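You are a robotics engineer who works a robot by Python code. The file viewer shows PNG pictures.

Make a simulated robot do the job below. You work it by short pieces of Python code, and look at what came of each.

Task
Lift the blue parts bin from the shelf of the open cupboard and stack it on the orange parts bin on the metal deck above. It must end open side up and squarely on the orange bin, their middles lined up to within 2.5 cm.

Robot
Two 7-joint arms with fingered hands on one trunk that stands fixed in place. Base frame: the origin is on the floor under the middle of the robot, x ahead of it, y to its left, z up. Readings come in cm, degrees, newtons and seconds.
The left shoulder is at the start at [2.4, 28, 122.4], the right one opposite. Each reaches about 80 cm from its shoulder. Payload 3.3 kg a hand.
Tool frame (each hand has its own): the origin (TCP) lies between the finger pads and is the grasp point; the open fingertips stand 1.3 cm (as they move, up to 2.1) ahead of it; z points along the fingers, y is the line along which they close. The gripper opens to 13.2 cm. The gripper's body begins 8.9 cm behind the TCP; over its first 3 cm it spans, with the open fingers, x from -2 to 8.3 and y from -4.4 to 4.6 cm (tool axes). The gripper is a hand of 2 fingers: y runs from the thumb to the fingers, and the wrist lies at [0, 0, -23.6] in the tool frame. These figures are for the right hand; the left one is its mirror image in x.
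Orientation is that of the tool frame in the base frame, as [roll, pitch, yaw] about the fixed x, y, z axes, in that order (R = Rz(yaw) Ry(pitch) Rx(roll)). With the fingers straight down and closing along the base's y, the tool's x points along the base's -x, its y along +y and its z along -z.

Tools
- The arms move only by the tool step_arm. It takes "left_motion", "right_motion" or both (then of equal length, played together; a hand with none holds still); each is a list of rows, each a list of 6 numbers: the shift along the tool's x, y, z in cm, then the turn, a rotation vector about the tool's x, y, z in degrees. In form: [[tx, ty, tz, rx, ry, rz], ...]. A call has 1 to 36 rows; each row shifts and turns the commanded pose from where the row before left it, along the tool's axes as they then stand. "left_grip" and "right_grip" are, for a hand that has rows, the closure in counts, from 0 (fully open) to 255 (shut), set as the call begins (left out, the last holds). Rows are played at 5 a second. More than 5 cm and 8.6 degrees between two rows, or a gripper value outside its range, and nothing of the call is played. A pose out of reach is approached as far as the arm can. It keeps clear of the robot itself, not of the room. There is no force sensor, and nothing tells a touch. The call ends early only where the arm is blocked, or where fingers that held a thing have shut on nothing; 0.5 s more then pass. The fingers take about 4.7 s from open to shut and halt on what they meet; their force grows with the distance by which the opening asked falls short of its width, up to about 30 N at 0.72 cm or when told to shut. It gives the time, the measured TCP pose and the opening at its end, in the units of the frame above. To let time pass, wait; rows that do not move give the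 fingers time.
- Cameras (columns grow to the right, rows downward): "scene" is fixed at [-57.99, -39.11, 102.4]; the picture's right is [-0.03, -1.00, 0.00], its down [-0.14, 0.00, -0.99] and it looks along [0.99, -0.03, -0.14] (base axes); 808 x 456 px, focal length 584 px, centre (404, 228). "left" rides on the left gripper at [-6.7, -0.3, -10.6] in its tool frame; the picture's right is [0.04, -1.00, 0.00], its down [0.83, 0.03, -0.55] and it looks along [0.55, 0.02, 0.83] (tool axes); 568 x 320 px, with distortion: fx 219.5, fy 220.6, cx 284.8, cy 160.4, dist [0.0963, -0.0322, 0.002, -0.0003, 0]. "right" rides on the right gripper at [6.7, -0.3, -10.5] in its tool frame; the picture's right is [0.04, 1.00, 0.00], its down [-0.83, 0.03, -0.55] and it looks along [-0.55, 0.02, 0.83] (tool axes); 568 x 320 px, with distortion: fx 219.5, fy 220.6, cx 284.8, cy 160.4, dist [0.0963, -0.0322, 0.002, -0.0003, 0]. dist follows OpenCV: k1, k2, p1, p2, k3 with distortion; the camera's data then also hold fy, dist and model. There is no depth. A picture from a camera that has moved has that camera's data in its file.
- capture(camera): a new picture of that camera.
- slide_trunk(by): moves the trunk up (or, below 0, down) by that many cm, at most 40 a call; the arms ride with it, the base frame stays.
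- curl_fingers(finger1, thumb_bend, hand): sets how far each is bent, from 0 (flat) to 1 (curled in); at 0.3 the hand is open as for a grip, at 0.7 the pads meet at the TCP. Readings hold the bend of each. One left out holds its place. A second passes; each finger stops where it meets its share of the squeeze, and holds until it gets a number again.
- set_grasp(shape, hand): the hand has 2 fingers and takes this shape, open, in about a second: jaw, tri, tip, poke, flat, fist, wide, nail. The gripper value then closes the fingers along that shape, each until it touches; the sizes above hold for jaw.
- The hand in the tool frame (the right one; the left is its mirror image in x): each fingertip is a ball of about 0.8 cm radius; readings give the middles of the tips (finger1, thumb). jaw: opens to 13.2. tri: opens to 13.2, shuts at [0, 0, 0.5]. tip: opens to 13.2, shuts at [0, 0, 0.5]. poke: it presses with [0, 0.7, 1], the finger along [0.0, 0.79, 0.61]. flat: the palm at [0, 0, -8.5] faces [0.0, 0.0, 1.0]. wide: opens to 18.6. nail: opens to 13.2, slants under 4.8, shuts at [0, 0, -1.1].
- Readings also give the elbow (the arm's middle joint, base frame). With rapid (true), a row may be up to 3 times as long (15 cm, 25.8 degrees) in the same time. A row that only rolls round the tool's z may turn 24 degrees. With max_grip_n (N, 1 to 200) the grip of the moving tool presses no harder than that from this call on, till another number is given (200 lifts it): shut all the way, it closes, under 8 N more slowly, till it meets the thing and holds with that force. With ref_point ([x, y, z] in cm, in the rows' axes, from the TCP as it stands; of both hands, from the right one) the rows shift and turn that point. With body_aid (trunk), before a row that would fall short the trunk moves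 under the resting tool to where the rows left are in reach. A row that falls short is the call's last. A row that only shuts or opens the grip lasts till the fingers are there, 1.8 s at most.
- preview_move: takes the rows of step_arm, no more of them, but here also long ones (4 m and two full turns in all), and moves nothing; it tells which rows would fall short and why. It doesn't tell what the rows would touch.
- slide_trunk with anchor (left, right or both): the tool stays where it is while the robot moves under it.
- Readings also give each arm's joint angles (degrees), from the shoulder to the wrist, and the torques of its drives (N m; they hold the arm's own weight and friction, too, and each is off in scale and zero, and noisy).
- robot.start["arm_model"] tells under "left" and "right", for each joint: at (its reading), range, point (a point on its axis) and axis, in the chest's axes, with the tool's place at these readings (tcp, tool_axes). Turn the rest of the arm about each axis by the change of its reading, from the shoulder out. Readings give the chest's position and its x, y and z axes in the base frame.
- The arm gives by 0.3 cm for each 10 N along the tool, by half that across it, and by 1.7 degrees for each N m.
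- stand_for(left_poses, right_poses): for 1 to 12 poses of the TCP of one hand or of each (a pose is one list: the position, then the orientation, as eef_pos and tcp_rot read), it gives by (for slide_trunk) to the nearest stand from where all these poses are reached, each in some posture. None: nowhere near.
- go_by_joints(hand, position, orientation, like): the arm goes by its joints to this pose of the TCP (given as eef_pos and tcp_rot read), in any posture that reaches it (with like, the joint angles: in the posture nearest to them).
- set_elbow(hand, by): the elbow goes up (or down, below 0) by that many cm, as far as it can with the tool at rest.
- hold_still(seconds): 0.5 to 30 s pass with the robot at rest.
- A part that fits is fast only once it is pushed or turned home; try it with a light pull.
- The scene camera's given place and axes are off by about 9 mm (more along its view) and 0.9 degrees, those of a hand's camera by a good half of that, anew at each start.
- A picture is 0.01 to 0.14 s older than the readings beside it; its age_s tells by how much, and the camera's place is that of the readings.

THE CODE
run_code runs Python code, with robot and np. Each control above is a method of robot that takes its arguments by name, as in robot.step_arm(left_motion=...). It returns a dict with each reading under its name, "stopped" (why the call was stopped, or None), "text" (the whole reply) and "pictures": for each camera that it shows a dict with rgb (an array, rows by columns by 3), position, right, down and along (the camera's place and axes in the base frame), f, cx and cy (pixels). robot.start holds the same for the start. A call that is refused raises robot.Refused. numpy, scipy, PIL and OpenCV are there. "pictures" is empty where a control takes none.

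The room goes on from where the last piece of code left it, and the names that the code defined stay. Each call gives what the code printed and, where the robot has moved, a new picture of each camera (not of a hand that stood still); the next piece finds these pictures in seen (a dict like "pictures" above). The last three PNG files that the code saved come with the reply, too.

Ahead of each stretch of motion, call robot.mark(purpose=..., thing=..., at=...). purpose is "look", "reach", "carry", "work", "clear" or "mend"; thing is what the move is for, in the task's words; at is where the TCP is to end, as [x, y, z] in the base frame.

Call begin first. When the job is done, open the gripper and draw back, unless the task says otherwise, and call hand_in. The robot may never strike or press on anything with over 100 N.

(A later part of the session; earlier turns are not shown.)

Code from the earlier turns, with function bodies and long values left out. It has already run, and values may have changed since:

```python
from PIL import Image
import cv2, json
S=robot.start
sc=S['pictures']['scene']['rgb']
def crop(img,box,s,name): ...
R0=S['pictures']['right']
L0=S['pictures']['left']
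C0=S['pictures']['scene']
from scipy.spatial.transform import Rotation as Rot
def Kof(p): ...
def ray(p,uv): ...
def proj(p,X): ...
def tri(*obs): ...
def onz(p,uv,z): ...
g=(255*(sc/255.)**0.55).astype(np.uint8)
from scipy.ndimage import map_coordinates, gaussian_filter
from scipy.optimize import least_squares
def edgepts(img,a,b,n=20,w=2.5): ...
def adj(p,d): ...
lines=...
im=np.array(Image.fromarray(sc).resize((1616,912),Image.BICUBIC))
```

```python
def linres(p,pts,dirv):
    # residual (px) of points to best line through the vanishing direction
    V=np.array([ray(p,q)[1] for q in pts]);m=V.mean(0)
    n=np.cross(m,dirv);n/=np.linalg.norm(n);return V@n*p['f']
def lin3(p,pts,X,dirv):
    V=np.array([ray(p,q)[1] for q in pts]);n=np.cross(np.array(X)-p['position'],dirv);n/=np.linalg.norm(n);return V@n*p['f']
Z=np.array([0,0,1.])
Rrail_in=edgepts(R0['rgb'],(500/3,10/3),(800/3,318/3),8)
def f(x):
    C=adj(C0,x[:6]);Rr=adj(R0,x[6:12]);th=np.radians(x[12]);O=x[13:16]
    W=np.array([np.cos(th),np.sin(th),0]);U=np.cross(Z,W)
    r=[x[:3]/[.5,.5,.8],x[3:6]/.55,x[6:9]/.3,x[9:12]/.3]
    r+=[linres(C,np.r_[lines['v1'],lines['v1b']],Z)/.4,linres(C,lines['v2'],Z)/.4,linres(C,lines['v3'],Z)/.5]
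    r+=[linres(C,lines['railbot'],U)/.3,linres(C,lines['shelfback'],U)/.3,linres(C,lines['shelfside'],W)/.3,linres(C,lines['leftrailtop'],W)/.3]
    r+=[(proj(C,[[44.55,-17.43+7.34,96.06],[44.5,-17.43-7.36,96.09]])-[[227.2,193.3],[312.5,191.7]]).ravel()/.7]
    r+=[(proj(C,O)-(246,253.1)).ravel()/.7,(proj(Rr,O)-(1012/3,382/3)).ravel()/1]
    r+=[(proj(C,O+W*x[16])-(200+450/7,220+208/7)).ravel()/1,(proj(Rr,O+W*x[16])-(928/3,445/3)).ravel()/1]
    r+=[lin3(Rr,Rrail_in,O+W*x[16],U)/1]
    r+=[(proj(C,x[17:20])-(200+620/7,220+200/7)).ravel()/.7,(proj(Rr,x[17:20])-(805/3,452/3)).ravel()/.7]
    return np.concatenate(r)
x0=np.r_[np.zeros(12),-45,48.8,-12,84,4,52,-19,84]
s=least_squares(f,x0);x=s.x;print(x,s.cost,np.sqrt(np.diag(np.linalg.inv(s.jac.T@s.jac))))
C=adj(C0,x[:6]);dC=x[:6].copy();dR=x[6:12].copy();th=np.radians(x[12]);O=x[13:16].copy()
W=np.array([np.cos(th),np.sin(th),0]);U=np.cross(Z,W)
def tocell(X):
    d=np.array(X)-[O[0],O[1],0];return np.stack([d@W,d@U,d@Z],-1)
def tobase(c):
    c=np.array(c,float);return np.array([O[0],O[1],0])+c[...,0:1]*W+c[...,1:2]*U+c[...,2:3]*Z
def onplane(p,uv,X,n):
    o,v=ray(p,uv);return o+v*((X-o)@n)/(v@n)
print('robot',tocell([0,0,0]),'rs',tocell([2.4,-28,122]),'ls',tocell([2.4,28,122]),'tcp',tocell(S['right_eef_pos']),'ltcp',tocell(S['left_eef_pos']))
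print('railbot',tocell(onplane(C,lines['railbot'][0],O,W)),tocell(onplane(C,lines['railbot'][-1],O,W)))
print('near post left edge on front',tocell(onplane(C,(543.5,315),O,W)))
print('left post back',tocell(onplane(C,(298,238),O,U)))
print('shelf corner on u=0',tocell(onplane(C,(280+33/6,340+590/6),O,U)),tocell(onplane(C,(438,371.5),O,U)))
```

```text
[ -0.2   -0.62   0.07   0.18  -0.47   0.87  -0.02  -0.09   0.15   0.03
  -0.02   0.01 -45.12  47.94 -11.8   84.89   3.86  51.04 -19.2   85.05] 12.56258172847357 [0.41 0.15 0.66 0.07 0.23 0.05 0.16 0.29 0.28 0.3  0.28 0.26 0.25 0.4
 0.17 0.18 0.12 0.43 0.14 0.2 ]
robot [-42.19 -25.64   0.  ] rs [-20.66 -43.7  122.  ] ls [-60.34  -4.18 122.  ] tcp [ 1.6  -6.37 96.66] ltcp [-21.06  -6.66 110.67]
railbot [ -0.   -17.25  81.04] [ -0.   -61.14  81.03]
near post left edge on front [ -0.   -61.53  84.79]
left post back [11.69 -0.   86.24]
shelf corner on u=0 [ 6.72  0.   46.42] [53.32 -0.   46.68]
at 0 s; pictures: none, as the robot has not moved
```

```python
for z in (45,46,46.5,47,48):
    print(z,'L shelf corner',tocell(onz(L0,(1398/3,275/3),z)),tocell(onz(L0,(1218/3,2/3),z)),'scene',tocell(onz(C,(280+33/6,340+590/6),z)),tocell(onz(C,(280+205/6,340+694/6),z)))
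zs=46.5
b=lambda u,v:(370+u/12,365+v/12)
for n,uv in dict(FL=b(222,660),FR=b(630,858),BR=b(1200,575)).items(): print(n,tocell(onz(C,uv,zs)))
for h in (5,5.5,6):
  print(h,[tocell(onz(C,uv,zs+h)) for n,uv in dict(FL=b(215,400),FR=b(632,578),BR=b(1210,313),BL=b(797,160)).items()])
o=lambda u,v:(400+u/7,160+v/7)
print('orange bottom',[tocell(onz(C,uv,85)) for uv in (o(597,725),o(835,818),o(1010,797))])
for h in (5,5.5,6): print('orange top',[tocell(onz(C,uv,85+h)) for uv in (o(597,520),o(835,588),o(1012,568),o(1012,488))])
bb=lambda u,v:(280+u/6,340+v/6)
print('green box',[tocell(onz(C,uv,zs)) for uv in (bb(268,607),bb(347,667),bb(495,610))])
print('cloth',[tocell(onz(C,uv,zs)) for uv in (bb(905,665),bb(1400,395),bb(1570,465))])
print('cup',[tocell(onz(L0,uv,zs)) for uv in ((1403/3,190/3),(1440/3,185/3))])
print('stand foot',[tocell(onz(C,uv,85)) for uv in (o(120,600),o(215,618),o(457,580))])
print('door R', tocell(onz(L0,(1198/3,265/3),10)),tocell(onz(L0,(1107/3,441/3),10)),tocell(onz(L0,(1625/3,545/3),80)),tocell(onz(L0,(1505/3,660/3),80)))
print('door L', tocell(onz(R0,(927/3,145/3),10)),tocell(onz(R0,(1205/3,66/3),10)),tocell(onz(R0,(1090/3,370/3),80)),tocell(onz(R0,(1700/3,242/3),80)))
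```

```text
45 L shelf corner [  7.62 -62.15  45.  ] [  7.32 -25.48  45.  ] scene [ 8.28  2.36 45.  ] [ 8.03 -7.52 45.  ]
46 L shelf corner [  7.31 -61.36  46.  ] [  7.01 -25.17  46.  ] scene [ 7.18  0.7  46.  ] [ 6.93 -9.01 46.  ]
46.5 L shelf corner [  7.15 -60.97  46.5 ] [  6.85 -25.02  46.5 ] scene [ 6.63 -0.13 46.5 ] [ 6.39 -9.76 46.5 ]
47 L shelf corner [  6.99 -60.58  47.  ] [  6.7  -24.86  47.  ] scene [ 6.08 -0.96 47.  ] [  5.84 -10.51  47.  ]
48 L shelf corner [  6.68 -59.79  48.  ] [  6.39 -24.56  48.  ] scene [ 4.99 -2.62 48.  ] [  4.75 -12.    48.  ]
FL [26.   -9.69 46.5 ]
FR [ 25.51 -19.84  46.5 ]
BR [ 40.17 -20.4   46.5 ]
5 [array([25.69, -9.98, 51.5 ]), array([ 25.39, -20.07,  51.5 ]), array([ 40.19, -20.62,  51.5 ]), array([ 40.64, -10.48,  51.5 ])]
5.5 [array([ 24.9, -10.8,  52. ]), array([ 24.61, -20.79,  52.  ]), array([ 39.26, -21.33,  52.  ]), array([ 39.7 , -11.29,  52.  ])]
6 [array([ 24.11, -11.61,  52.5 ]), array([ 23.82, -21.51,  52.5 ]), array([ 38.34, -22.05,  52.5 ]), array([ 38.77, -12.11,  52.5 ])]
orange bottom [array([ 18.83, -39.93,  85.  ]), array([ 13.97, -49.37,  85.  ]), array([ 17.95, -51.01,  85.  ])]
orange top [array([ 17.08, -41.19,  90.  ]), array([ 12.39, -50.33,  90.  ]), array([ 16.68, -51.71,  90.  ]), array([ 26.95, -45.65,  90.  ])]
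orange top [array([ 14.29, -43.23,  90.5 ]), array([  9.78, -52.01,  90.5 ]), array([ 13.91, -53.34,  90.5 ]), array([ 23.79, -47.51,  90.5 ])]
orange top [array([ 11.5 , -45.26,  91.  ]), array([  7.18, -53.7 ,  91.  ]), array([ 11.14, -54.97,  91.  ]), array([ 20.62, -49.37,  91.  ])]
green box [array([11.18, -6.85, 46.5 ]), array([ 10.45, -11.77,  46.5 ]), array([ 16.07, -12.53,  46.5 ])]
cloth [array([ 22.42, -24.76,  46.5 ]), array([ 49.37, -25.36,  46.5 ]), array([ 48.55, -32.96,  46.5 ])]
cup [array([ 11.08, -52.69,  46.5 ]), array([ 13.65, -54.9 ,  46.5 ])]
stand foot [array([ 24.92, -19.62,  85.  ]), array([ 24.33, -23.57,  85.  ]), array([ 33.24, -24.65,  85.  ])]
door R [ -1.4  -64.85  10.  ] [-30.46 -81.79  10.  ] [ -1.16 -66.91  80.  ] [-11.85 -73.77  80.  ]
door L [-1.7   3.93 10.  ] [-31.21  20.57  10.  ] [-2.21  4.52 80.  ] [-21.37  15.4   80.  ]
at 0 s; pictures: none, as the robot has not moved
```

```python
Rr=adj(R0,dR)
print('foot from R',[tocell(onz(Rr,uv,85.4)) for uv in ((118/3,435/3),(15/3,585/3),(0,368/3))])
print('cam',tocell(C['position']))
for w in (26,28,30,32):
    X=tobase([w,0,0])
    print(w,[tocell(onplane(C,uv,X,W)) for uv in (o(128,260),o(128,330),o(908,310),o(908,385),o(910,135),o(260,580),o(855,450))])
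crop(sc,(470,215,560,305),14,'orange.png')
crop(R0['rgb'],(0,40,140,220),7,'foot.png')
```

```text
foot from R [array([ 24.38, -19.85,  85.4 ]), array([ 34.86, -20.18,  85.4 ]), array([ 24.36, -23.27,  85.4 ])]
cam [-55.43 -94.08 103.  ]
26 [array([ 26.  , -19.09,  94.14]), array([ 26.  , -19.05,  92.23]), array([ 26.  , -43.44,  94.05]), array([ 26.  , -43.46,  92.32]), array([ 26.  , -43.44,  98.07]), array([ 26.  , -23.71,  85.82]), array([ 26.  , -42.06,  90.7 ])]
28 [array([ 28.  , -17.25,  93.92]), array([ 28.  , -17.21,  91.97]), array([ 28.  , -42.2 ,  93.83]), array([ 28.  , -42.22,  92.06]), array([ 28.  , -42.19,  97.95]), array([ 28.  , -21.98,  85.4 ]), array([ 28.  , -40.78,  90.4 ])]
30 [array([ 30. , -15.4,  93.7]), array([ 30.  , -15.37,  91.7 ]), array([ 30.  , -40.95,  93.61]), array([ 30.  , -40.98,  91.79]), array([ 30.  , -40.95,  97.82]), array([ 30.  , -20.25,  84.97]), array([ 30.  , -39.51,  90.1 ])]
32 [array([ 32.  , -13.56,  93.49]), array([ 32.  , -13.53,  91.44]), array([ 32.  , -39.71,  93.39]), array([ 32.  , -39.73,  91.53]), array([ 32. , -39.7,  97.7]), array([ 32.  , -18.52,  84.55]), array([ 32.  , -38.23,  89.8 ])]
at 0 s; pictures: orange.png, foot.png
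```

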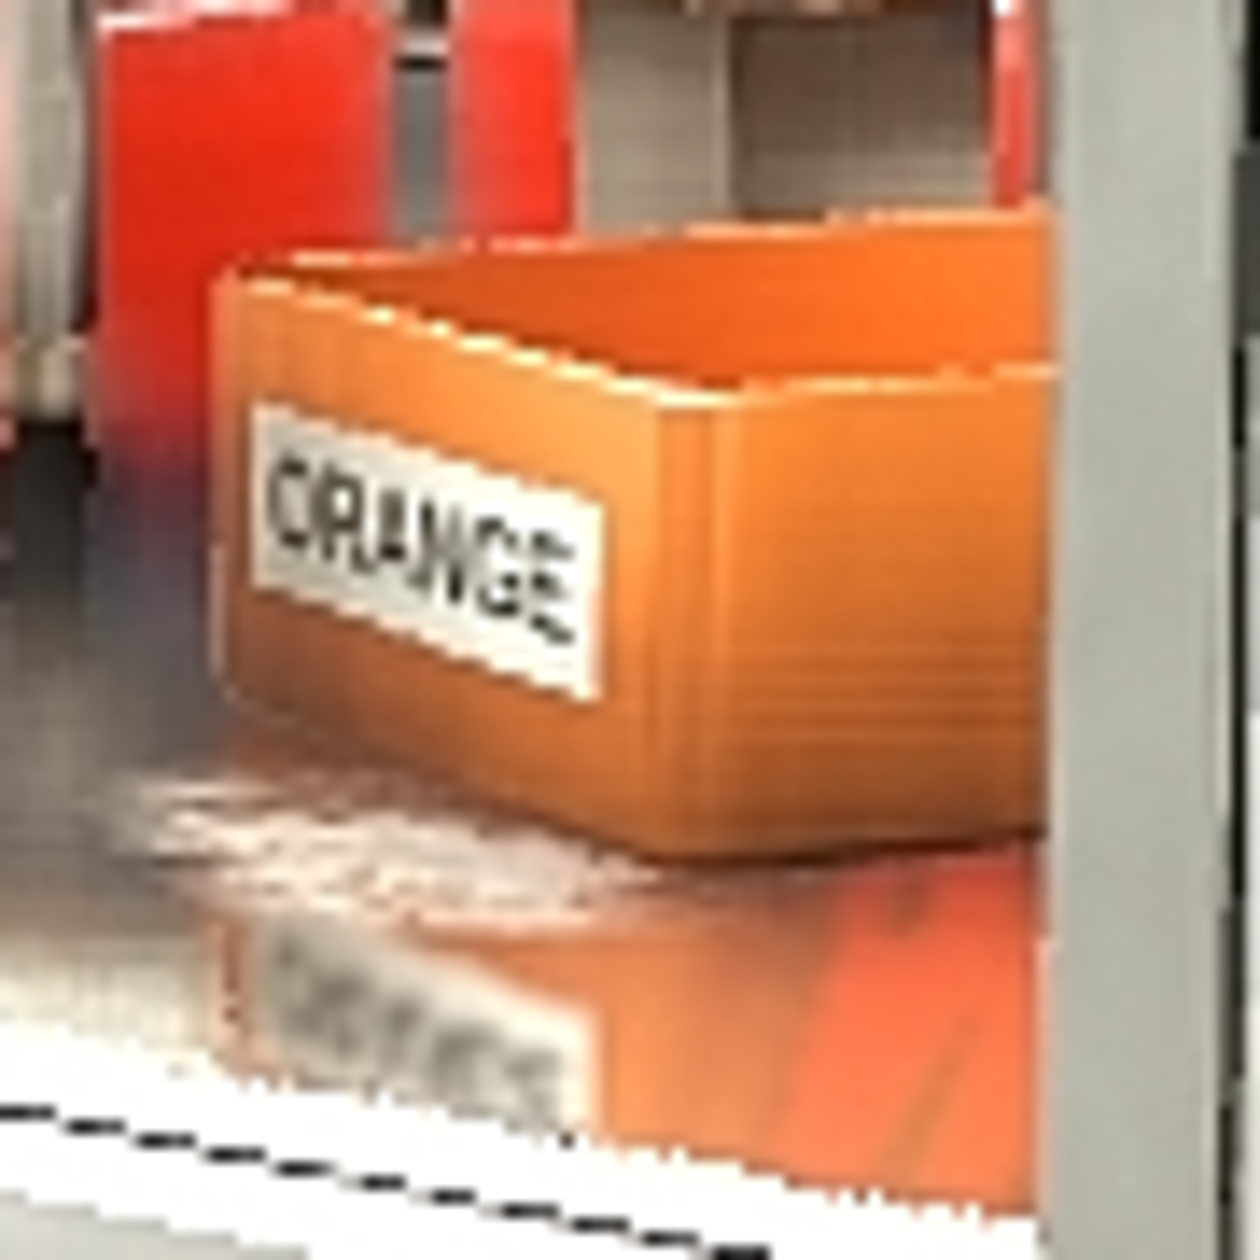

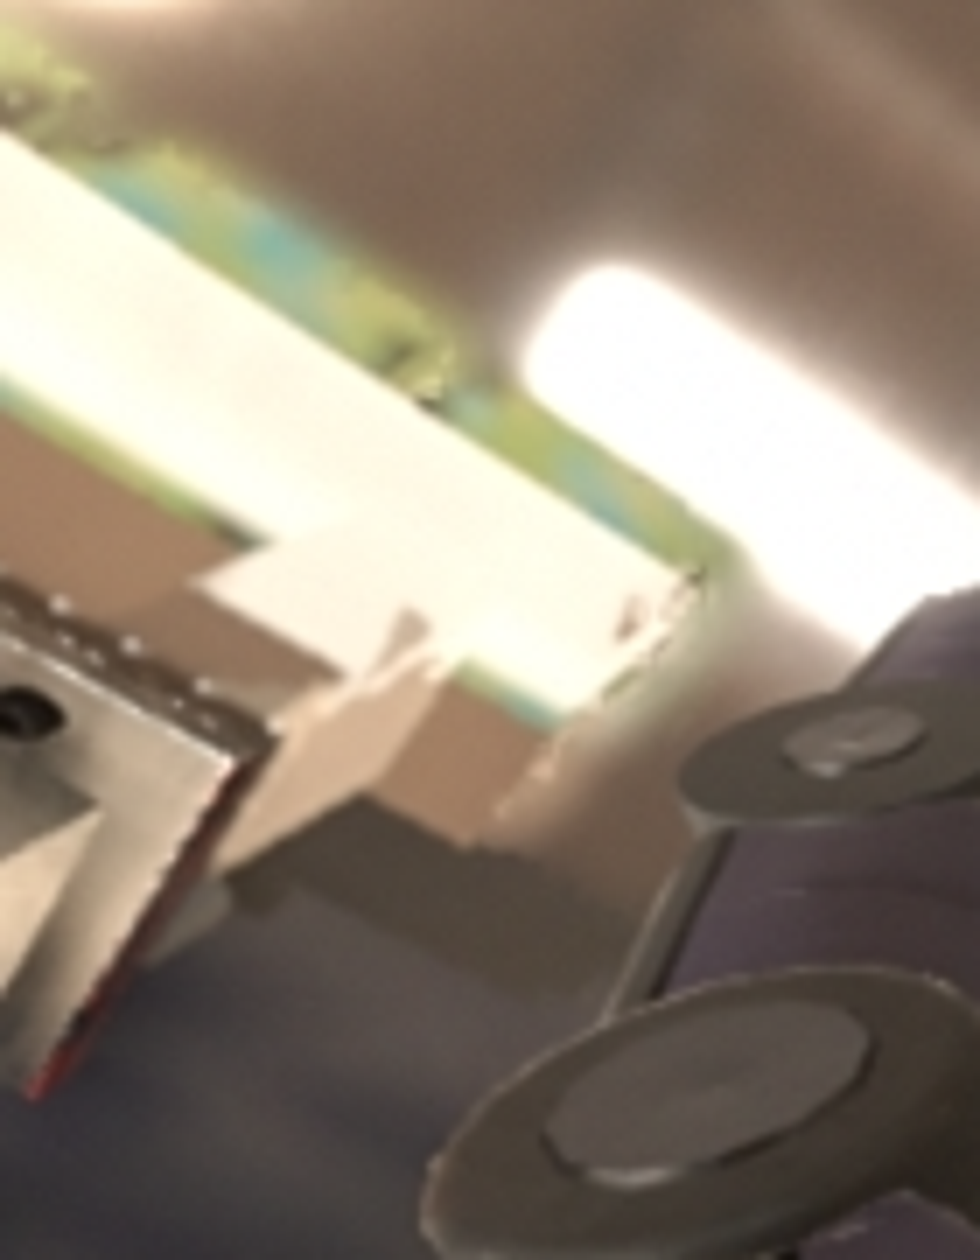

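```python
AM=S['arm_model']
def chest_of(r): return np.array(r['chest position']),np.array(r['chest axes']).T
CH0=chest_of(S)
def fk(q,ch=CH0,side='right'):
    m=AM[side];Rm=np.eye(3);t=np.zeros(3);pts=[]
    for i in range(7):
        p=np.array(m['point'][i]);a=np.array(m['axis'][i]);a=a/np.linalg.norm(a)
        pts.append(Rm@p+t)
        Ri=cv2.Rodrigues(a*np.radians(q[i]-m['at'][i]))[0]
        t=t+Rm@(p-Ri@p);Rm=Rm@Ri
    P=Rm@np.array(m['tcp'])+t;A=Rm@np.array(m['tool_axes']).T
    return ch[0]+ch[1]@P,ch[1]@A,ch[0]+np.array(pts)@ch[1].T
q0=np.array(S['right_joint angles'])
P,A,pts=fk(q0);print(P,A,pts,tocell(pts))
lim=np.array(AM['right']['range'])
def ori(head,pitch):
    h=th+np.radians(head);p=np.radians(pitch);F=np.array([np.cos(h),np.sin(h),0])
    z=F*np.cos(p)-Z*np.sin(p);xx=F*np.sin(p)+Z*np.cos(p);return np.stack([xx,np.cross(z,xx),z],1)
def ik(P,A,qi,ch=CH0,wq=0.002):
    def f(q):
        p,a,_=fk(q,ch);return np.r_[p-P,20*Rot.from_matrix(a@A.T).as_rotvec(),wq*(q-qi)]
    s=least_squares(f,np.clip(qi,lim[:,0]+.1,lim[:,1]-.1),bounds=(lim[:,0],lim[:,1]));return s.x,np.linalg.norm(s.fun[:6])
def chs(dz): return (CH0[0]+[0,0,dz],CH0[1])
def sols(c,head,pitch,dz,n=40):
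    rng=np.random.default_rng(0);out=[]
    for i in range(n):
        q,e=ik(tobase(c),ori(head,pitch),rng.uniform(lim[:,0],lim[:,1]),chs(dz))
        if e<0.05: out.append(np.r_[tocell(fk(q,chs(dz))[2][3]),q])
    out=np.array(sorted(out,key=lambda v:v[2]));return out
for a in [((30,-15,49.3),-2,30,-40),((-10,-10,52.5),80,30,-40),((20,-47,94),-25,30,0)]:
    print(a);print(sols(*a).round(0))
def pose6(c,head,pitch): return list(map(float,np.r_[tobase(c),Rot.from_matrix(ori(head,pitch)).as_euler('xyz',degrees=True)]))
for a in [((30,-15,49.3),-2,30),((33,-15,49.3),-2,30),((30,-15,49.3),-2,40)]:
    print(robot.stand_for(right_poses=[pose6(*a)])['text'])
```

```text
[ 44.23 -17.4   96.85] [[-1. -0.  0.]
 [ 0.  1. -0.]
 [-0. -0. -1.]] [[  2.41 -21.46 122.28]
 [  2.41 -28.07 122.29]
 [ 10.56 -30.16 124.66]
 [ 30.41 -32.43 129.57]
 [ 42.21 -16.46 127.22]
 [ 44.17 -17.39 120.48]
 [ 44.19 -17.4  114.98]] [[-25.28 -39.07 122.28]
 [-20.6  -43.74 122.29]
 [-13.37 -39.44 124.66]
 [  2.25 -26.98 129.57]
 [ -0.74  -7.34 127.22]
 [  1.3   -6.61 120.48]
 [  1.32  -6.6  114.98]]
((30, -15, 49.3), -2, 30, -40)
[[  -7.  -32.   59.   35.    5.  -22.   67.   64.  -47.   91.]
 [  -6.  -33.   60.   35.    8.  -29.   66.   64.  -52.   96.]
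 [ -11.  -27.   60.   35.  -11.    5.   69.   57.  -28.   71.]
 [ -11.  -27.   60.   35.  -11.    6.   69.   57.  -28.   70.]
 [ -14.  -24.   62.   39.  -22.   28.   72.   47.  -16.   55.]
 [ -14.  -23.   63.   40.  -23.   30.   72.   45.  -15.   53.]
 [ -14.  -23.   63.   40.  -23.   30.   72.   45.  -15.   53.]
 [ -14.  -23.   63.   40.  -23.   30.   72.   45.  -15.   53.]
 [   1.  -38.   63.   43.   27.  -61.   72.   49.  -75.  136.]
 [   1.  -38.   64.   44.   29.  -63.   73.   44.  -77.  142.]
 [   4.  -40.   66.   50.   35.  -69.   77.   16.  -81.  172.]
 [   4.  -40.   66.   50.   35.  -69.   77.   16.  -81.  172.]
 [   4.  -40.   66.   50.   35.  -69.   77.   16.  -81.  172.]
 [   5.  -40.   69.   56.   36.  -71.   77.  -18.  -81. -156.]
 [   5.  -39.   69.   57.   36.  -72.   76.  -23.  -80. -151.]
 [   5.  -39.   69.   58.   36.  -73.   76.  -26.  -80. -148.]
 [   5.  -38.   70.   60.   36.  -75.   75.  -34.  -79. -140.]
 [   6.  -38.   70.   61.   35.  -76.   74.  -37.  -78. -136.]
 [   6.  -35.   74.   72.   31.  -91.   69.  -57.  -70. -109.]
 [   6.  -35.   74.   72.   31.  -91.   69.  -57.  -70. -109.]
 [   6.  -32.   76.   81.   27. -108.   67.  -63.  -60.  -92.]
 [   3.  -26.   81.   93.   11. -147.   68.  -60.  -35.  -64.]]
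((-10, -10, 52.5), 80, 30, -40)
[[ -21.  -52.   54.  -17.   10.   -4.  143.  -50.  -52.  127.]
 [ -21.  -52.   54.  -17.   12.   -5.  143.  -48.  -52.  126.]
 [ -17.  -55.   55.  -15.   23.  -16.  142.  -31.  -52.  124.]
 [ -16.  -55.   56.  -14.   25.  -19.  142.  -26.  -52.  123.]
 [  -9.  -56.   59.   -5.   39.  -40.  142.   -1.  -53.  119.]
 [  -8.  -56.   59.   -3.   41.  -43.  142.    3.  -53.  119.]
 [  -0.  -52.   63.   24.   51.  -83.  142.   35.  -52.  114.]
 [   2.  -50.   65.   35.   50.  -99.  143.   47.  -52.  112.]
 [   5.  -44.   68.   56.   43. -129.  143.   70.  -51.  109.]]
((20, -47, 94), -25, 30, 0)
[[ -17.  -37.   94.   10.   -6.   21.  130.   82.  -42.   33.]
 [ -19.  -29.   97.   21.  -23.   42.  131.   57.  -40.   30.]
 [ -10.  -59.  100.  -14.   37.   22.  131.  -59. -105. -150.]
 [  -9.  -60.  101.  -16.   40.   20.  131.  -53. -104. -151.]
 [  -3.  -64.  111.  -25.   67.   -1.  132.   -7. -103. -158.]
 [   2.  -62.  118.   33.   85.  -80.  132.   28. -103. -164.]
 [   2.  -61.  119.   53.   85. -100.  132.   31. -103. -164.]
 [  -8.  -17.  119.   89.  -23.  137.  132.  -22.  -38.   17.]
 [  -8.  -17.  119.   89.  -23.  137.  132.  -22.  -38.   17.]
 [  -8.  -17.  119.   89.  -23.  137.  132.  -22.  -38.   17.]
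 [  -5.  -19.  122.   96.  -16.  147.  132.  -33.  -38.   16.]
 [  -5.  -19.  122.   96.  -16.  147.  132.  -33.  -38.   16.]]
by: -40.0
by: -40.0
by: -40.0
at 0 s; pictures: scene
```

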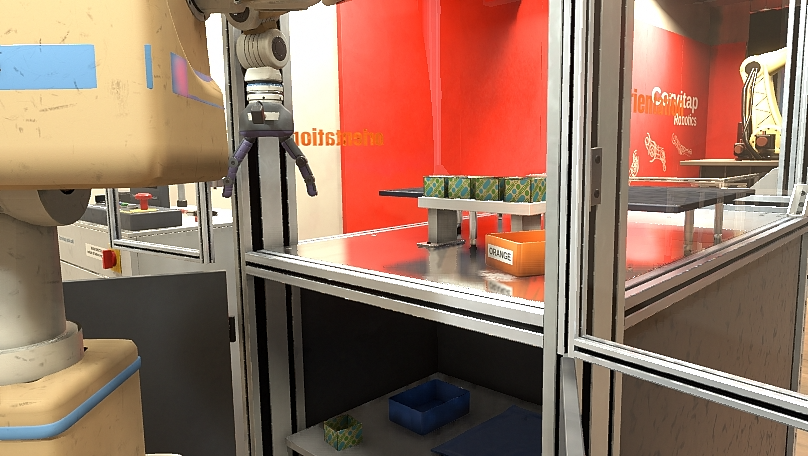

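```python
def brief(a,n=24):
    o_=sols(*a,n=n)
    print(a)
    if len(o_)==0: print(' none');return
    keep=[]
    for r in o_:
        if all(np.linalg.norm(r[:3]-k[:3])>4 or abs(r[7]-k[7])>25 for k in keep): keep.append(r)
    print(np.array(keep).round(0).astype(int))
for pitch in (30,45):
    for dz in (0,12,24):
        brief(((19,-46.5,93),-25,pitch,dz))
for a in [((30,-15,49.3),-2,45,-40),((-10,-12,52.5),80,45,-40),((-10,-12,52.5),80,45,-30),((-12,-14,52.5),55,45,-20)]: brief(a)
```

```text
((19, -46.5, 93), -25, 30, 0)
[[ -21  -30   96   16  -23   37  131   59  -38   34]
 [ -10  -59  100  -14   37   19  131  -60 -106 -146]
 [  -3  -64  110  -22   67   -6  132  -11 -105 -153]
 [   2  -62  117   19   83  -64  132   20 -105 -157]
 [  -7  -18  120   92  -19  147  132  -34  -37   21]]
((19, -46.5, 93), -25, 30, 12)
[[ -25  -35  107    3  -23   42  109   35  -25   70]
 [  -2  -57  116    4   53  -29  104  -80 -102  -86]
 [   0  -59  120   11   64  -52  109  -39  -97 -108]
 [ -11  -20  121   66  -23  138  109  -32  -24   33]
 [   2  -58  122   23   69  -74  110  -11  -96 -123]]
((19, -46.5, 93), -25, 30, 24)
[[ -20  -45  117   -6    2    9   72   51  -19  114]
 [ -23  -38  118    2  -14   41   77   30   -5   91]
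 [ -22  -34  119   11  -21   63   78   15   -1   77]
 [  -7  -53  122    7   39  -67   68   63  -67  170]
 [ -15  -26  123   39  -21  118   78  -22   -3   42]
 [  -9  -26  126   51  -11  147   74  -42  -11   22]
 [   1  -52  128   30   51  -97   79    4  -83 -121]
 [   2  -50  129   35   49 -100   78  -22  -82  -97]]
((19, -46.5, 93), -25, 45, 0)
[[ -13  -43   94    9    5   52  131  -68 -106  168]
 [ -12  -58   99  -15   33   23  132  -10 -104  160]
 [ -11  -23  105   49  -20   61  131   77  -41  -11]
 [   4  -60  118   63   81 -114  131   84 -107  148]
 [   7  -45  132  -53  134    9  131  -72  -41  -31]
 [   0  -25  132  115   -1  147  132  -11  -37  -23]
 [   6  -42  134  -53  143    0  132  -60  -39  -29]]
((19, -46.5, 93), -25, 45, 12)
[[ -20  -30  109   20  -23   55  113   46  -43   44]
 [  -6  -60  115  -12   49    2  111  -67  -86 -119]
 [  -4  -59  116   -2   55  -43  109   84  -86  128]
 [  -7  -63  117  -20   52   -1  114  -26  -85 -150]
 [  -5  -62  117  -14   56  -27  113   47  -86  159]
 [  -9  -20  122   68  -23  120  115    6  -36   16]
 [   6  -53  127   62   66 -102  109  -84  -63  -52]
 [  -2  -22  129   86   -7  147  115  -15  -37    1]]
((19, -46.5, 93), -25, 45, 24)
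[[ -21  -38  118    5  -13   44   86   31  -30   83]
 [ -20  -34  119   13  -18   58   87   25  -27   72]
 [ -12  -56  121  -11   31  -18   85   43  -59  148]
 [ -13  -25  125   44  -21  110   88    0  -22   38]
 [  -2  -58  128    5   57  -54   88    2  -70 -144]
 [  -5  -25  130   63   -7  145   87  -20  -25   13]
 [   1  -56  131   21   60  -73   88  -18  -69 -117]
 [   4  -51  133   47   57 -107   85  -38  -64  -84]]
((30, -15, 49.3), -2, 45, -40)
[[  -1  -35   62   41   19  -34   71   43  -79  117]
 [  -8  -25   64   46   -9   10   63   66  -43   60]
 [   2  -39   64   44   29  -35   75  -13  -83  171]
 [ -11  -20   68   56  -23   46   67   55  -21   37]
 [   5  -37   71   61   32  -54   66  -59  -71 -136]
 [   7  -34   77   79   31  -91   63  -66  -49 -108]
 [  -8  -17   83   96  -23  133   76    6    3  -16]]
((-10, -12, 52.5), 80, 45, -40)
 none
((-10, -12, 52.5), 80, 45, -30)
[[ -23  -52   64  -18    9   -7  130  -45  -58  116]
 [ -17  -54   65  -14   22  -20  130  -32  -57  122]
 [   6  -41   81   69   39 -139  130   37  -57  153]]
((-12, -14, 52.5), 55, 45, -20)
[[ -26  -53   75  -23    9  -44  109   39  -35   83]
 [ -32  -51   76  -30   -2  -29  109   26  -32   74]
 [  -6  -41   77   29   22 -121  103   82  -61  120]
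 [ -39  -46   80  -37  -23   -8  110    5  -29   59]
 [  -5  -26   85   58    1 -134  104  -77  -87  -65]
 [  -3  -27   86   62    4 -139  108  -47  -87  -90]]
at 0 s; pictures: none, as the robot has not moved
```

```python
from scipy.spatial.transform import Slerp
def pose_of(r): return np.array(r['right_eef_pos'],float),Rot.from_euler('xyz',r['right_tcp_rot'],degrees=True).as_matrix()
def rows_from(P,A,poses):
    rows=[]
    for p,a in poses:
        rows.append([float(v) for v in np.r_[A.T@(p-P),np.degrees(Rot.from_matrix(A.T@a).as_rotvec())]]);P,A=p,a
    return rows
from scipy.interpolate import PchipInterpolator
def path(keys,n=None,dmax=3.5,amax=7.5,ease=True):
    # keys: (w,u,z,head,pitch)
    K=np.array(keys,float)
    seg=[max(np.linalg.norm(b[:3]-a[:3])/dmax,np.degrees(Rot.from_matrix(ori(*a[3:]).T@ori(*b[3:])).magnitude())/amax,1e-3) for a,b in zip(K[:-1],K[1:])]
    t=np.r_[0,np.cumsum(seg)];sp=PchipInterpolator(t,K)
    tt=np.linspace(0,t[-1],300);D=sp(tt)
    ds=[max(np.linalg.norm(b[:3]-a[:3])/dmax,np.degrees(Rot.from_matrix(ori(*a[3:]).T@ori(*b[3:])).magnitude())/amax) for a,b in zip(D[:-1],D[1:])]
    s=np.r_[0,np.cumsum(ds)]
    if n is None: n=int(np.ceil(s[-1]+(1.8 if ease else 0)))
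    wgt=np.ones(n)
    if ease and n>=4: wgt[[0,-1]]=.35;wgt[[1,-2]]=.75
    si=np.cumsum(wgt)/wgt.sum()*s[-1]
    return sp(np.interp(si,s,tt))
def toposes(K): return [(tobase(k[:3]),ori(k[3],k[4])) for k in K]
P0,A0=pose_of(S)
print(np.degrees(Rot.from_matrix(A0.T@ori(225.12,90)).magnitude()))
k0=np.r_[tocell(P0),225.12,90]
K1=path([k0,(-6,-15,95,190,85),(-11,-15,88,130,58),(-11.5,-12,84,75,32)])
print(K1)
r=robot.preview_move(right_motion=rows_from(P0,A0,toposes(K1)));print(r)
```

```text
0.1000438572883102
[[  0.93  -7.21  96.59 222.56  89.86]
 [ -0.47  -9.05  96.41 217.1   89.42]
 [ -2.25 -11.4   96.11 209.84  88.56]
 [ -3.86 -13.37  95.76 202.61  87.43]
 [ -5.21 -14.66  95.34 195.42  86.1 ]
 [ -6.21 -15.    94.88 188.26  84.61]
 [ -7.06 -15.    94.28 181.22  82.63]
 [ -7.85 -15.    93.55 174.36  80.12]
 [ -8.57 -15.    92.72 167.65  77.21]
 [ -9.22 -15.    91.85 161.07  74.02]
 [ -9.78 -15.    90.96 154.57  70.66]
 [-10.24 -15.    90.08 148.12  67.23]
 [-10.61 -15.    89.25 141.66  63.8 ]
 [-10.88 -15.    88.5  135.15  60.47]
 [-11.02 -15.    87.87 128.54  57.33]
 [-11.12 -14.91  87.29 121.91  54.25]
 [-11.22 -14.71  86.74 115.28  51.16]
 [-11.3  -14.41  86.21 108.66  48.06]
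 [-11.37 -14.03  85.71 102.05  44.94]
 [-11.42 -13.59  85.24  95.44  41.81]
 [-11.46 -13.1   84.8   88.84  38.66]
 [-11.49 -12.59  84.4   82.25  35.49]
 [-11.5  -12.19  84.12  77.3   33.11]
 [-11.5  -12.    84.    75.    32.  ]]
{'stopped': None, 'text': 'every row is in reach\nright fingertips at the last pose, as now bent (base frame): [[35.3, -18.3, 83.8], [27.9, -5.4, 83.8]]', 'every row is in reach': '', 'right fingertips at the last pose, as now bent (base frame)': [[35.3, -18.3, 83.8], [27.9, -5.4, 83.8]], 'pictures': {}}
at 0 s; pictures: scene
```

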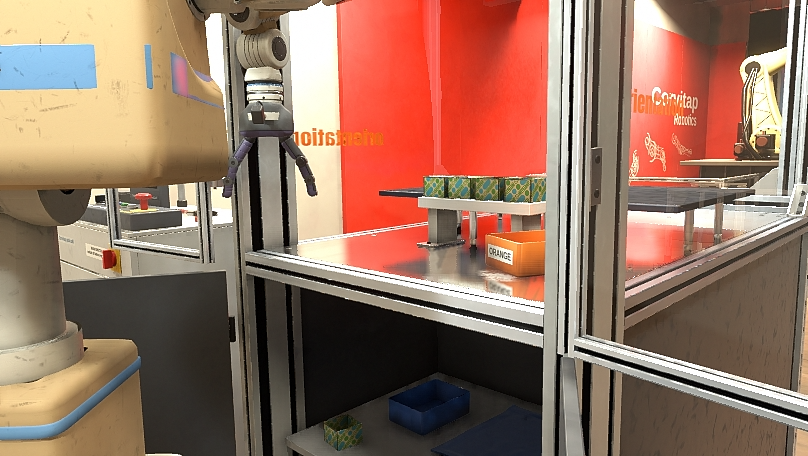

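```python
BOX={'lpost':((0,0,0),(100,4.5,220)),'rpost':((0,-66,0),(100,-61.5,220)),'deck':((0,-62,81),(100,0,85)),'shelf':((6.8,-62,44),(54,0,46.3)),
'gbox':((10.3,-12.7,46),(17,-6.5,51)),'stand':((24.4,-44,85),(36,-19,98.2)),'cup':((10,-59,46),(18,-50,58)),'gdoorL':((-6,3,81),(-1,40,200)),'gdoorR':((-6,-100,81),(-1,-64,200))}
def dbox(c,b):
    lo,hi=np.array(b[0]),np.array(b[1]);d=np.maximum(lo-c,c-hi);return np.where((d>0).any(-1),np.linalg.norm(np.maximum(d,0),axis=-1),d.max(-1))
def ddoor(c,a,b):
    a=np.array(a);b=np.array(b);t=np.clip((c[:,:2]-a)@(b-a)/((b-a)@(b-a)),0,1);h=np.linalg.norm(c[:,:2]-a-t[:,None]*(b-a),axis=1)
    return np.hypot(np.maximum(h-1,0),np.maximum(c[:,2]-81,0))
def spheres(q,ch,gap=13.2,binT=None):
    P,A,pts=fk(q,ch);S_=[]
    for t in np.linspace(0,1,6): S_.append((*(pts[1]+t*(pts[3]-pts[1])),5.5,0))
    for t in np.linspace(0,1,5): S_.append((*(pts[3]+t*(pts[4]-pts[3])),5,1))
    S_.append((*pts[5],5,2))
    for l,r_ in [((0,0,-17),3.5),((0,0,-11.5),4.8),((6.7,0,-10.5),2.5)]: S_.append((*(P+A@l),r_,3))
    for sg in (1,-1):
        for l,r_ in [((0,gap/2+.8,.5),1.0),((0,gap/2+.6,-2),1.3),((0,gap/2-.2,-4.5),1.5)]: S_.append((*(P+A@(np.array(l)*[1,sg,1])),r_,4))
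    if binT is not None:
        for l in binT: S_.append((*(P+A@l),0,5))
    return np.array(S_)
NM=['upper','fore','wrist','hand','finger','bin']
def clear(q,ch,gap=13.2,binT=None,skip=()):
    s=spheres(q,ch,gap,binT);c=tocell(s[:,:3]);res=[]
    D={k:dbox(c,b) for k,b in BOX.items() if k not in skip};D['doorL']=ddoor(c,(-1.7,4),(-31,20.6));D['doorR']=ddoor(c,(-1.4,-65),(-30.5,-82))
    for k,d in D.items():
        d=d-s[:,3];i=d.argmin();res.append((round(float(d[i]),1),k,NM[int(s[i,4])]))
    return sorted(res)[:2]
def sim(q,K,dz,gap=13.2,binT=None,every=1,skip=()):
    for i,(k,(p,a)) in enumerate(zip(K,toposes(K))):
        q,e=ik(p,a,q,chs(dz),wq=0.01)
        if i%every==0 or i==len(K)-1: print(k.round(0),'q',q.round(0).astype(int),'e%.2f'%e,'elb',tocell(fk(q,chs(dz))[2][3]).round(0),clear(q,chs(dz),gap,binT,skip))
    return q
print(clear(q0,CH0))
q1=sim(q0,K1,0,every=2)
print('joint line')
qg,e=ik(*toposes(K1)[-1],np.array([-15,12,-15,125,-25,-45,115.]));print(qg,e)
for t in np.linspace(0,1,11):
    q=q0+t*(qg-q0);print(tocell(fk(q)[0]),clear(q,CH0))
```

```text
[(1.6, 'lpost', 'wrist'), (3.2, 'gdoorL', 'finger')]
[  1.  -7.  97. 223.  90.] q [ 107   15 -106   82  -80   17   68] e0.00 elb [  3. -27. 129.] [(2.2, 'lpost', 'wrist'), (3.6, 'gdoorL', 'finger')]
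[ -2. -11.  96. 210.  89.] q [ 105   22 -101   99  -82   14   92] e0.01 elb [  5. -30. 129.] [(6.2, 'lpost', 'wrist'), (6.8, 'gdoorL', 'finger')]
[ -5. -15.  95. 195.  86.] q [103  27 -98 112 -82  13 115] e0.01 elb [  6. -32. 128.] [(9.1, 'lpost', 'finger'), (9.4, 'deck', 'finger')]
[ -7. -15.  94. 181.  83.] q [100  28 -96 114 -80  12 130] e0.00 elb [  6. -33. 126.] [(9.2, 'lpost', 'finger'), (9.5, 'gdoorL', 'finger')]
[ -9. -15.  93. 168.  77.] q [ 95  32 -95 116 -76  10 142] e0.00 elb [  7. -35. 124.] [(9.1, 'deck', 'finger'), (9.1, 'lpost', 'finger')]
[-10. -15.  91. 155.  71.] q [ 89  38 -93 119 -70   6 151] e0.00 elb [  8. -38. 121.] [(7.7, 'deck', 'finger'), (9.4, 'lpost', 'finger')]
[-11. -15.  89. 142.  64.] q [ 82  46 -93 123 -61  -1 158] e0.00 elb [  8. -41. 119.] [(6.3, 'deck', 'finger'), (10.0, 'lpost', 'finger')]
[-11. -15.  88. 129.  57.] q [ 74  53 -92 128 -51 -10 162] e0.01 elb [  8. -46. 116.] [(4.9, 'deck', 'finger'), (10.3, 'rpost', 'upper')]
[-11. -15.  87. 115.  51.] q [ 65  59 -93 132 -37 -21 163] e0.01 elb [  7. -49. 114.] [(3.8, 'deck', 'finger'), (6.8, 'rpost', 'upper')]
[-11. -14.  86. 102.  45.] q [ 51  61 -94 134 -17 -34 155] e0.02 elb [  5. -52. 112.] [(3.2, 'deck', 'finger'), (4.2, 'rpost', 'upper')]
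[-11. -13.  85.  89.  39.] q [ 33  57 -93 134  16 -42 133] e0.04 elb [  2. -53. 107.] [(2.8, 'rpost', 'upper'), (3.0, 'deck', 'finger')]
[-11. -12.  84.  77.  33.] q [ 16  46 -90 130  47 -41 107] e0.02 elb [ -3. -53. 101.] [(3.2, 'deck', 'finger'), (3.5, 'rpost', 'upper')]
[-12. -12.  84.  75.  32.] q [ 13  43 -90 129  52 -40 103] e0.01 elb [ -4. -53. 100.] [(3.2, 'deck', 'finger'), (4.2, 'rpost', 'upper')]
joint line
[-32.44   8.17 -15.13 130.02 -12.62 -37.91  89.52] 0.0014799808011451846
[ 1.34 -6.58 96.85] [(1.6, 'lpost', 'wrist'), (3.2, 'gdoorL', 'finger')]
[-8.62 -4.1  90.76] [(1.8, 'lpost', 'wrist'), (3.2, 'gdoorL', 'hand')]
[-18.98  -2.46  88.16] [(4.6, 'gdoorL', 'wrist'), (4.9, 'lpost', 'fore')]
[-27.89  -1.03  88.94] [(7.5, 'gdoorL', 'wrist'), (7.7, 'lpost', 'fore')]
[-33.76   0.63  92.02] [(10.4, 'gdoorL', 'fore'), (10.7, 'lpost', 'fore')]
[-35.7    2.53  95.67] [(10.2, 'deck', 'upper'), (13.5, 'gdoorL', 'wrist')]
[-33.76   4.09  98.09] [(9.1, 'deck', 'upper'), (15.7, 'gdoorL', 'wrist')]
[-28.85   4.35  97.98] [(11.0, 'deck', 'upper'), (14.7, 'gdoorL', 'finger')]
[-22.48   2.2   94.98] [(8.2, 'gdoorL', 'finger'), (14.2, 'lpost', 'finger')]
[-16.28  -3.18  89.81] [(5.3, 'gdoorL', 'finger'), (8.3, 'lpost', 'finger')]
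[-11.5 -12.   84. ] [(3.2, 'deck', 'finger'), (13.2, 'lpost', 'finger')]
at 0 s; pictures: none, as the robot has not moved
```

```python
qL=np.array(S['left_joint angles'])
def leftsph(ch):
    P,A,pts=fk(qL,ch,'left');S_=[(*pts[5],5.5),(*pts[4],5.5)]
    for l,r_ in [((0,0,-17),3.5),((0,0,-11.5),4.8),((-6.7,0,-10.5),2.5),((0,7.4,.5),1),((0,-7.4,.5),1),((0,-6.5,-4),1.5),((0,6.5,-4),1.5)]: S_.append((*(P+A@l),r_))
    return np.array(S_)
print('pedestal',tri((C,(133,343)),(L0,(962/3,478/3))))
def dleft(q,ch,gap=13.2,binT=None):
    s=spheres(q,ch,gap,binT);l=leftsph(ch);return round(float((np.linalg.norm(s[:,None,:3]-l[None,:,:3],axis=2)-s[:,None,3]-l[None,:,3]).min()),1)
def worst_elbow(p,a,dz):
    sh=np.array([2.41,-28.07,122.29+dz]);wr=p-23.6*a[:,2];d=np.linalg.norm(wr-sh);ax=(wr-sh)/d
    ca=np.clip((29.2**2+d*d-26.9**2)/(2*29.2*d),-1,1);e1=np.cross(ax,Z);e1/=np.linalg.norm(e1);e2=np.cross(ax,e1)
    t=np.linspace(0,2*np.pi,72)[:,None];E=sh+29.2*(ca*ax+np.sqrt(1-ca*ca)*(np.cos(t)*e1+np.sin(t)*e2))
    return round(float(dbox(tocell(E),BOX['rpost']).min()),1)
def sim(q,K,dz,gap=13.2,binT=None,every=1,skip=()):
    for i,(k,(p,a)) in enumerate(zip(K,toposes(K))):
        q,e=ik(p,a,q,chs(dz),wq=0.01)
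        if i%every==0 or i==len(K)-1: print(k.round(0).astype(int),'q',q.round(0).astype(int),'e%.1f'%e,'elb',tocell(fk(q,chs(dz))[2][3]).round(0).astype(int),clear(q,chs(dz),gap,binT,skip),'L',dleft(q,chs(dz),gap,binT),'we',worst_elbow(p,a,dz))
    return q
camP=A0.T@(Rr['position']-P0);camA=A0.T@np.stack([Rr['right'],Rr['down'],Rr['along']],1)
def camat(p,a):
    c=dict(Rr);c['position']=p+a@camP;c['right'],c['down'],c['along']=(a@camA).T;return c
def bincorners(c,head,z0,L=15,Wd=10,H=4.8):
    h=np.radians(head);F=np.array([np.cos(h),np.sin(h),0]);Lf=np.array([-np.sin(h),np.cos(h),0])
    return np.array([[c[0],c[1],z0+k*H]+F*i*L/2+Lf*j*Wd/2 for k in (0,1) for i,j in ((-1,1),(-1,-1),(1,-1),(1,1))])
kp=(-2.5,-15,97,140,96)
print(proj(camat(*toposes([kp])[0]),tobase(bincorners((22,-48.5),-25,85))))
K1=path([k0,(-1.5,-12,96.8,190,92),kp],amax=8.2)
K2=path([kp,(-8,-11,92,118,72),(-12.5,-4,84,78,32)],amax=8.2)
q1=sim(q0,K1,0,every=2);print();q2=sim(q1,K2,0)
print(robot.preview_move(right_motion=rows_from(P0,A0,toposes(np.r_[K1,K2])))['text'])
```

```text
pedestal (array([ 8.39, -8.52, 81.3 ]), [0.13, 0.13])
[[241.45 250.03]
 [190.9  257.12]
 [221.85 289.52]
 [263.85 284.74]
 [236.64 278.2 ]
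 [180.88 285.34]
 [216.33 315.29]
 [261.91 310.73]]
[  1  -7  97 222  90] q [ 107   15 -107   80  -80   17   68] e0.0 elb [  3 -27 129] [(1.9, 'lpost', 'wrist'), (3.3, 'gdoorL', 'finger')] L 9.4 we 28.2
[  0  -9  97 209  91] q [ 106   20 -102   92  -82   13   88] e0.0 elb [  4 -29 129] [(3.5, 'lpost', 'finger'), (4.8, 'gdoorL', 'finger')] L 7.1 we 26.2
[ -1 -12  97 194  92] q [ 106   23 -100  102  -84   11  109] e0.0 elb [  5 -31 129] [(4.3, 'lpost', 'finger'), (6.3, 'gdoorL', 'finger')] L 5.3 we 24.6
[ -2 -13  97 179  93] q [ 107   24 -100  107  -84   11  128] e0.0 elb [  5 -31 129] [(4.8, 'lpost', 'finger'), (7.5, 'gdoorL', 'finger')] L 4.4 we 23.9
[ -2 -14  97 164  94] q [ 108   24 -101  110  -84   11  147] e0.0 elb [  5 -31 130] [(5.9, 'lpost', 'finger'), (8.9, 'gdoorL', 'finger')] L 4.2 we 23.6
[ -2 -15  97 148  95] q [ 109   23 -103  111  -84   12  163] e0.0 elb [  5 -31 130] [(7.3, 'lpost', 'finger'), (10.5, 'deck', 'finger')] L 4.6 we 23.8
[ -2 -15  97 140  96] q [ 110   22 -104  111  -84   13  171] e0.0 elb [  4 -31 131] [(8.1, 'lpost', 'finger'), (10.5, 'deck', 'finger')] L 5.3 we 24.1

[ -3 -15  97 138  94] q [ 108   23 -102  110  -84   13  172] e0.2 elb [  5 -31 130] [(7.8, 'lpost', 'finger'), (10.0, 'deck', 'finger')] L 5.4 we 23.9
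[ -4 -14  96 134  89] q [103  26 -97 109 -84  11 172] e0.9 elb [  6 -32 127] [(7.3, 'lpost', 'finger'), (8.9, 'deck', 'finger')] L 6.0 we 23.3
[ -6 -13  94 129  84] q [ 94  30 -89 108 -84   7 172] e1.8 elb [  7 -34 124] [(6.6, 'lpost', 'finger'), (7.4, 'deck', 'finger')] L 6.8 we 22.3
[ -7 -12  93 123  78] q [ 84  34 -79 109 -84   2 172] e2.5 elb [  7 -35 120] [(5.8, 'deck', 'finger'), (5.9, 'lpost', 'finger')] L 7.6 we 21.1
[ -8 -11  92 118  72] q [ 71  37 -67 112 -84  -6 172] e3.0 elb [  7 -38 115] [(4.4, 'deck', 'finger'), (5.4, 'lpost', 'finger')] L 8.2 we 19.6
[ -9 -10  91 112  66] q [ 56  38 -53 116 -84 -15 172] e3.1 elb [  5 -40 110] [(3.3, 'deck', 'finger'), (5.2, 'lpost', 'finger')] L 8.7 we 18.1
[-10  -9  90 107  60] q [ 41  35 -41 120 -84 -26 172] e2.7 elb [  3 -42 105] [(2.7, 'deck', 'finger'), (5.3, 'lpost', 'finger')] L 8.9 we 16.6
[-10  -8  89 101  55] q [ 29  30 -32 124 -84 -38 172] e1.8 elb [ -1 -43 100] [(2.7, 'deck', 'finger'), (5.6, 'lpost', 'finger')] L 8.7 we 15.1
[-11  -7  87  96  49] q [ 21  23 -27 126 -84 -49 172] e0.4 elb [ -5 -43  97] [(3.2, 'deck', 'finger'), (6.0, 'lpost', 'finger')] L 7.6 we 14.0
[-12  -6  86  90  44] q [  9  21 -25 126 -63 -56 151] e0.1 elb [-10 -46  95] [(3.4, 'deck', 'finger'), (6.2, 'lpost', 'finger')] L 8.2 we 13.4
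[-12  -5  85  84  38] q [ -5  18 -29 125 -24 -55 115] e0.1 elb [-16 -49  94] [(3.8, 'deck', 'finger'), (6.2, 'lpost', 'finger')] L 9.7 we 13.6
[-12  -4  84  80  34] q [-12  13 -32 122  -4 -48  96] e0.0 elb [-20 -50  94] [(4.0, 'deck', 'finger'), (6.3, 'lpost', 'finger')] L 11.2 we 14.1
[-12  -4  84  78  32] q [-14  11 -33 120   2 -44  90] e0.0 elb [-22 -50  94] [(4.2, 'deck', 'finger'), (6.3, 'lpost', 'finger')] L 12.0 we 14.6
right hand would fall short: row 14, 15, 16, 17, 18, 19, 20, 21, 22, 23, 24, 25 (row 14: joint 5, 7 at its end (1 is at the shoulder); short by 0.3 cm and 1.0 degrees; another posture of the arm reaches the last pose; with body_aid the robot looks for a place from which the rows are in reach)
right fingertips at the last pose, as now bent (base frame): [[40.6, -11.7, 83.8], [32.6, 0.7, 83.8]]
at 0 s; pictures: scene
```

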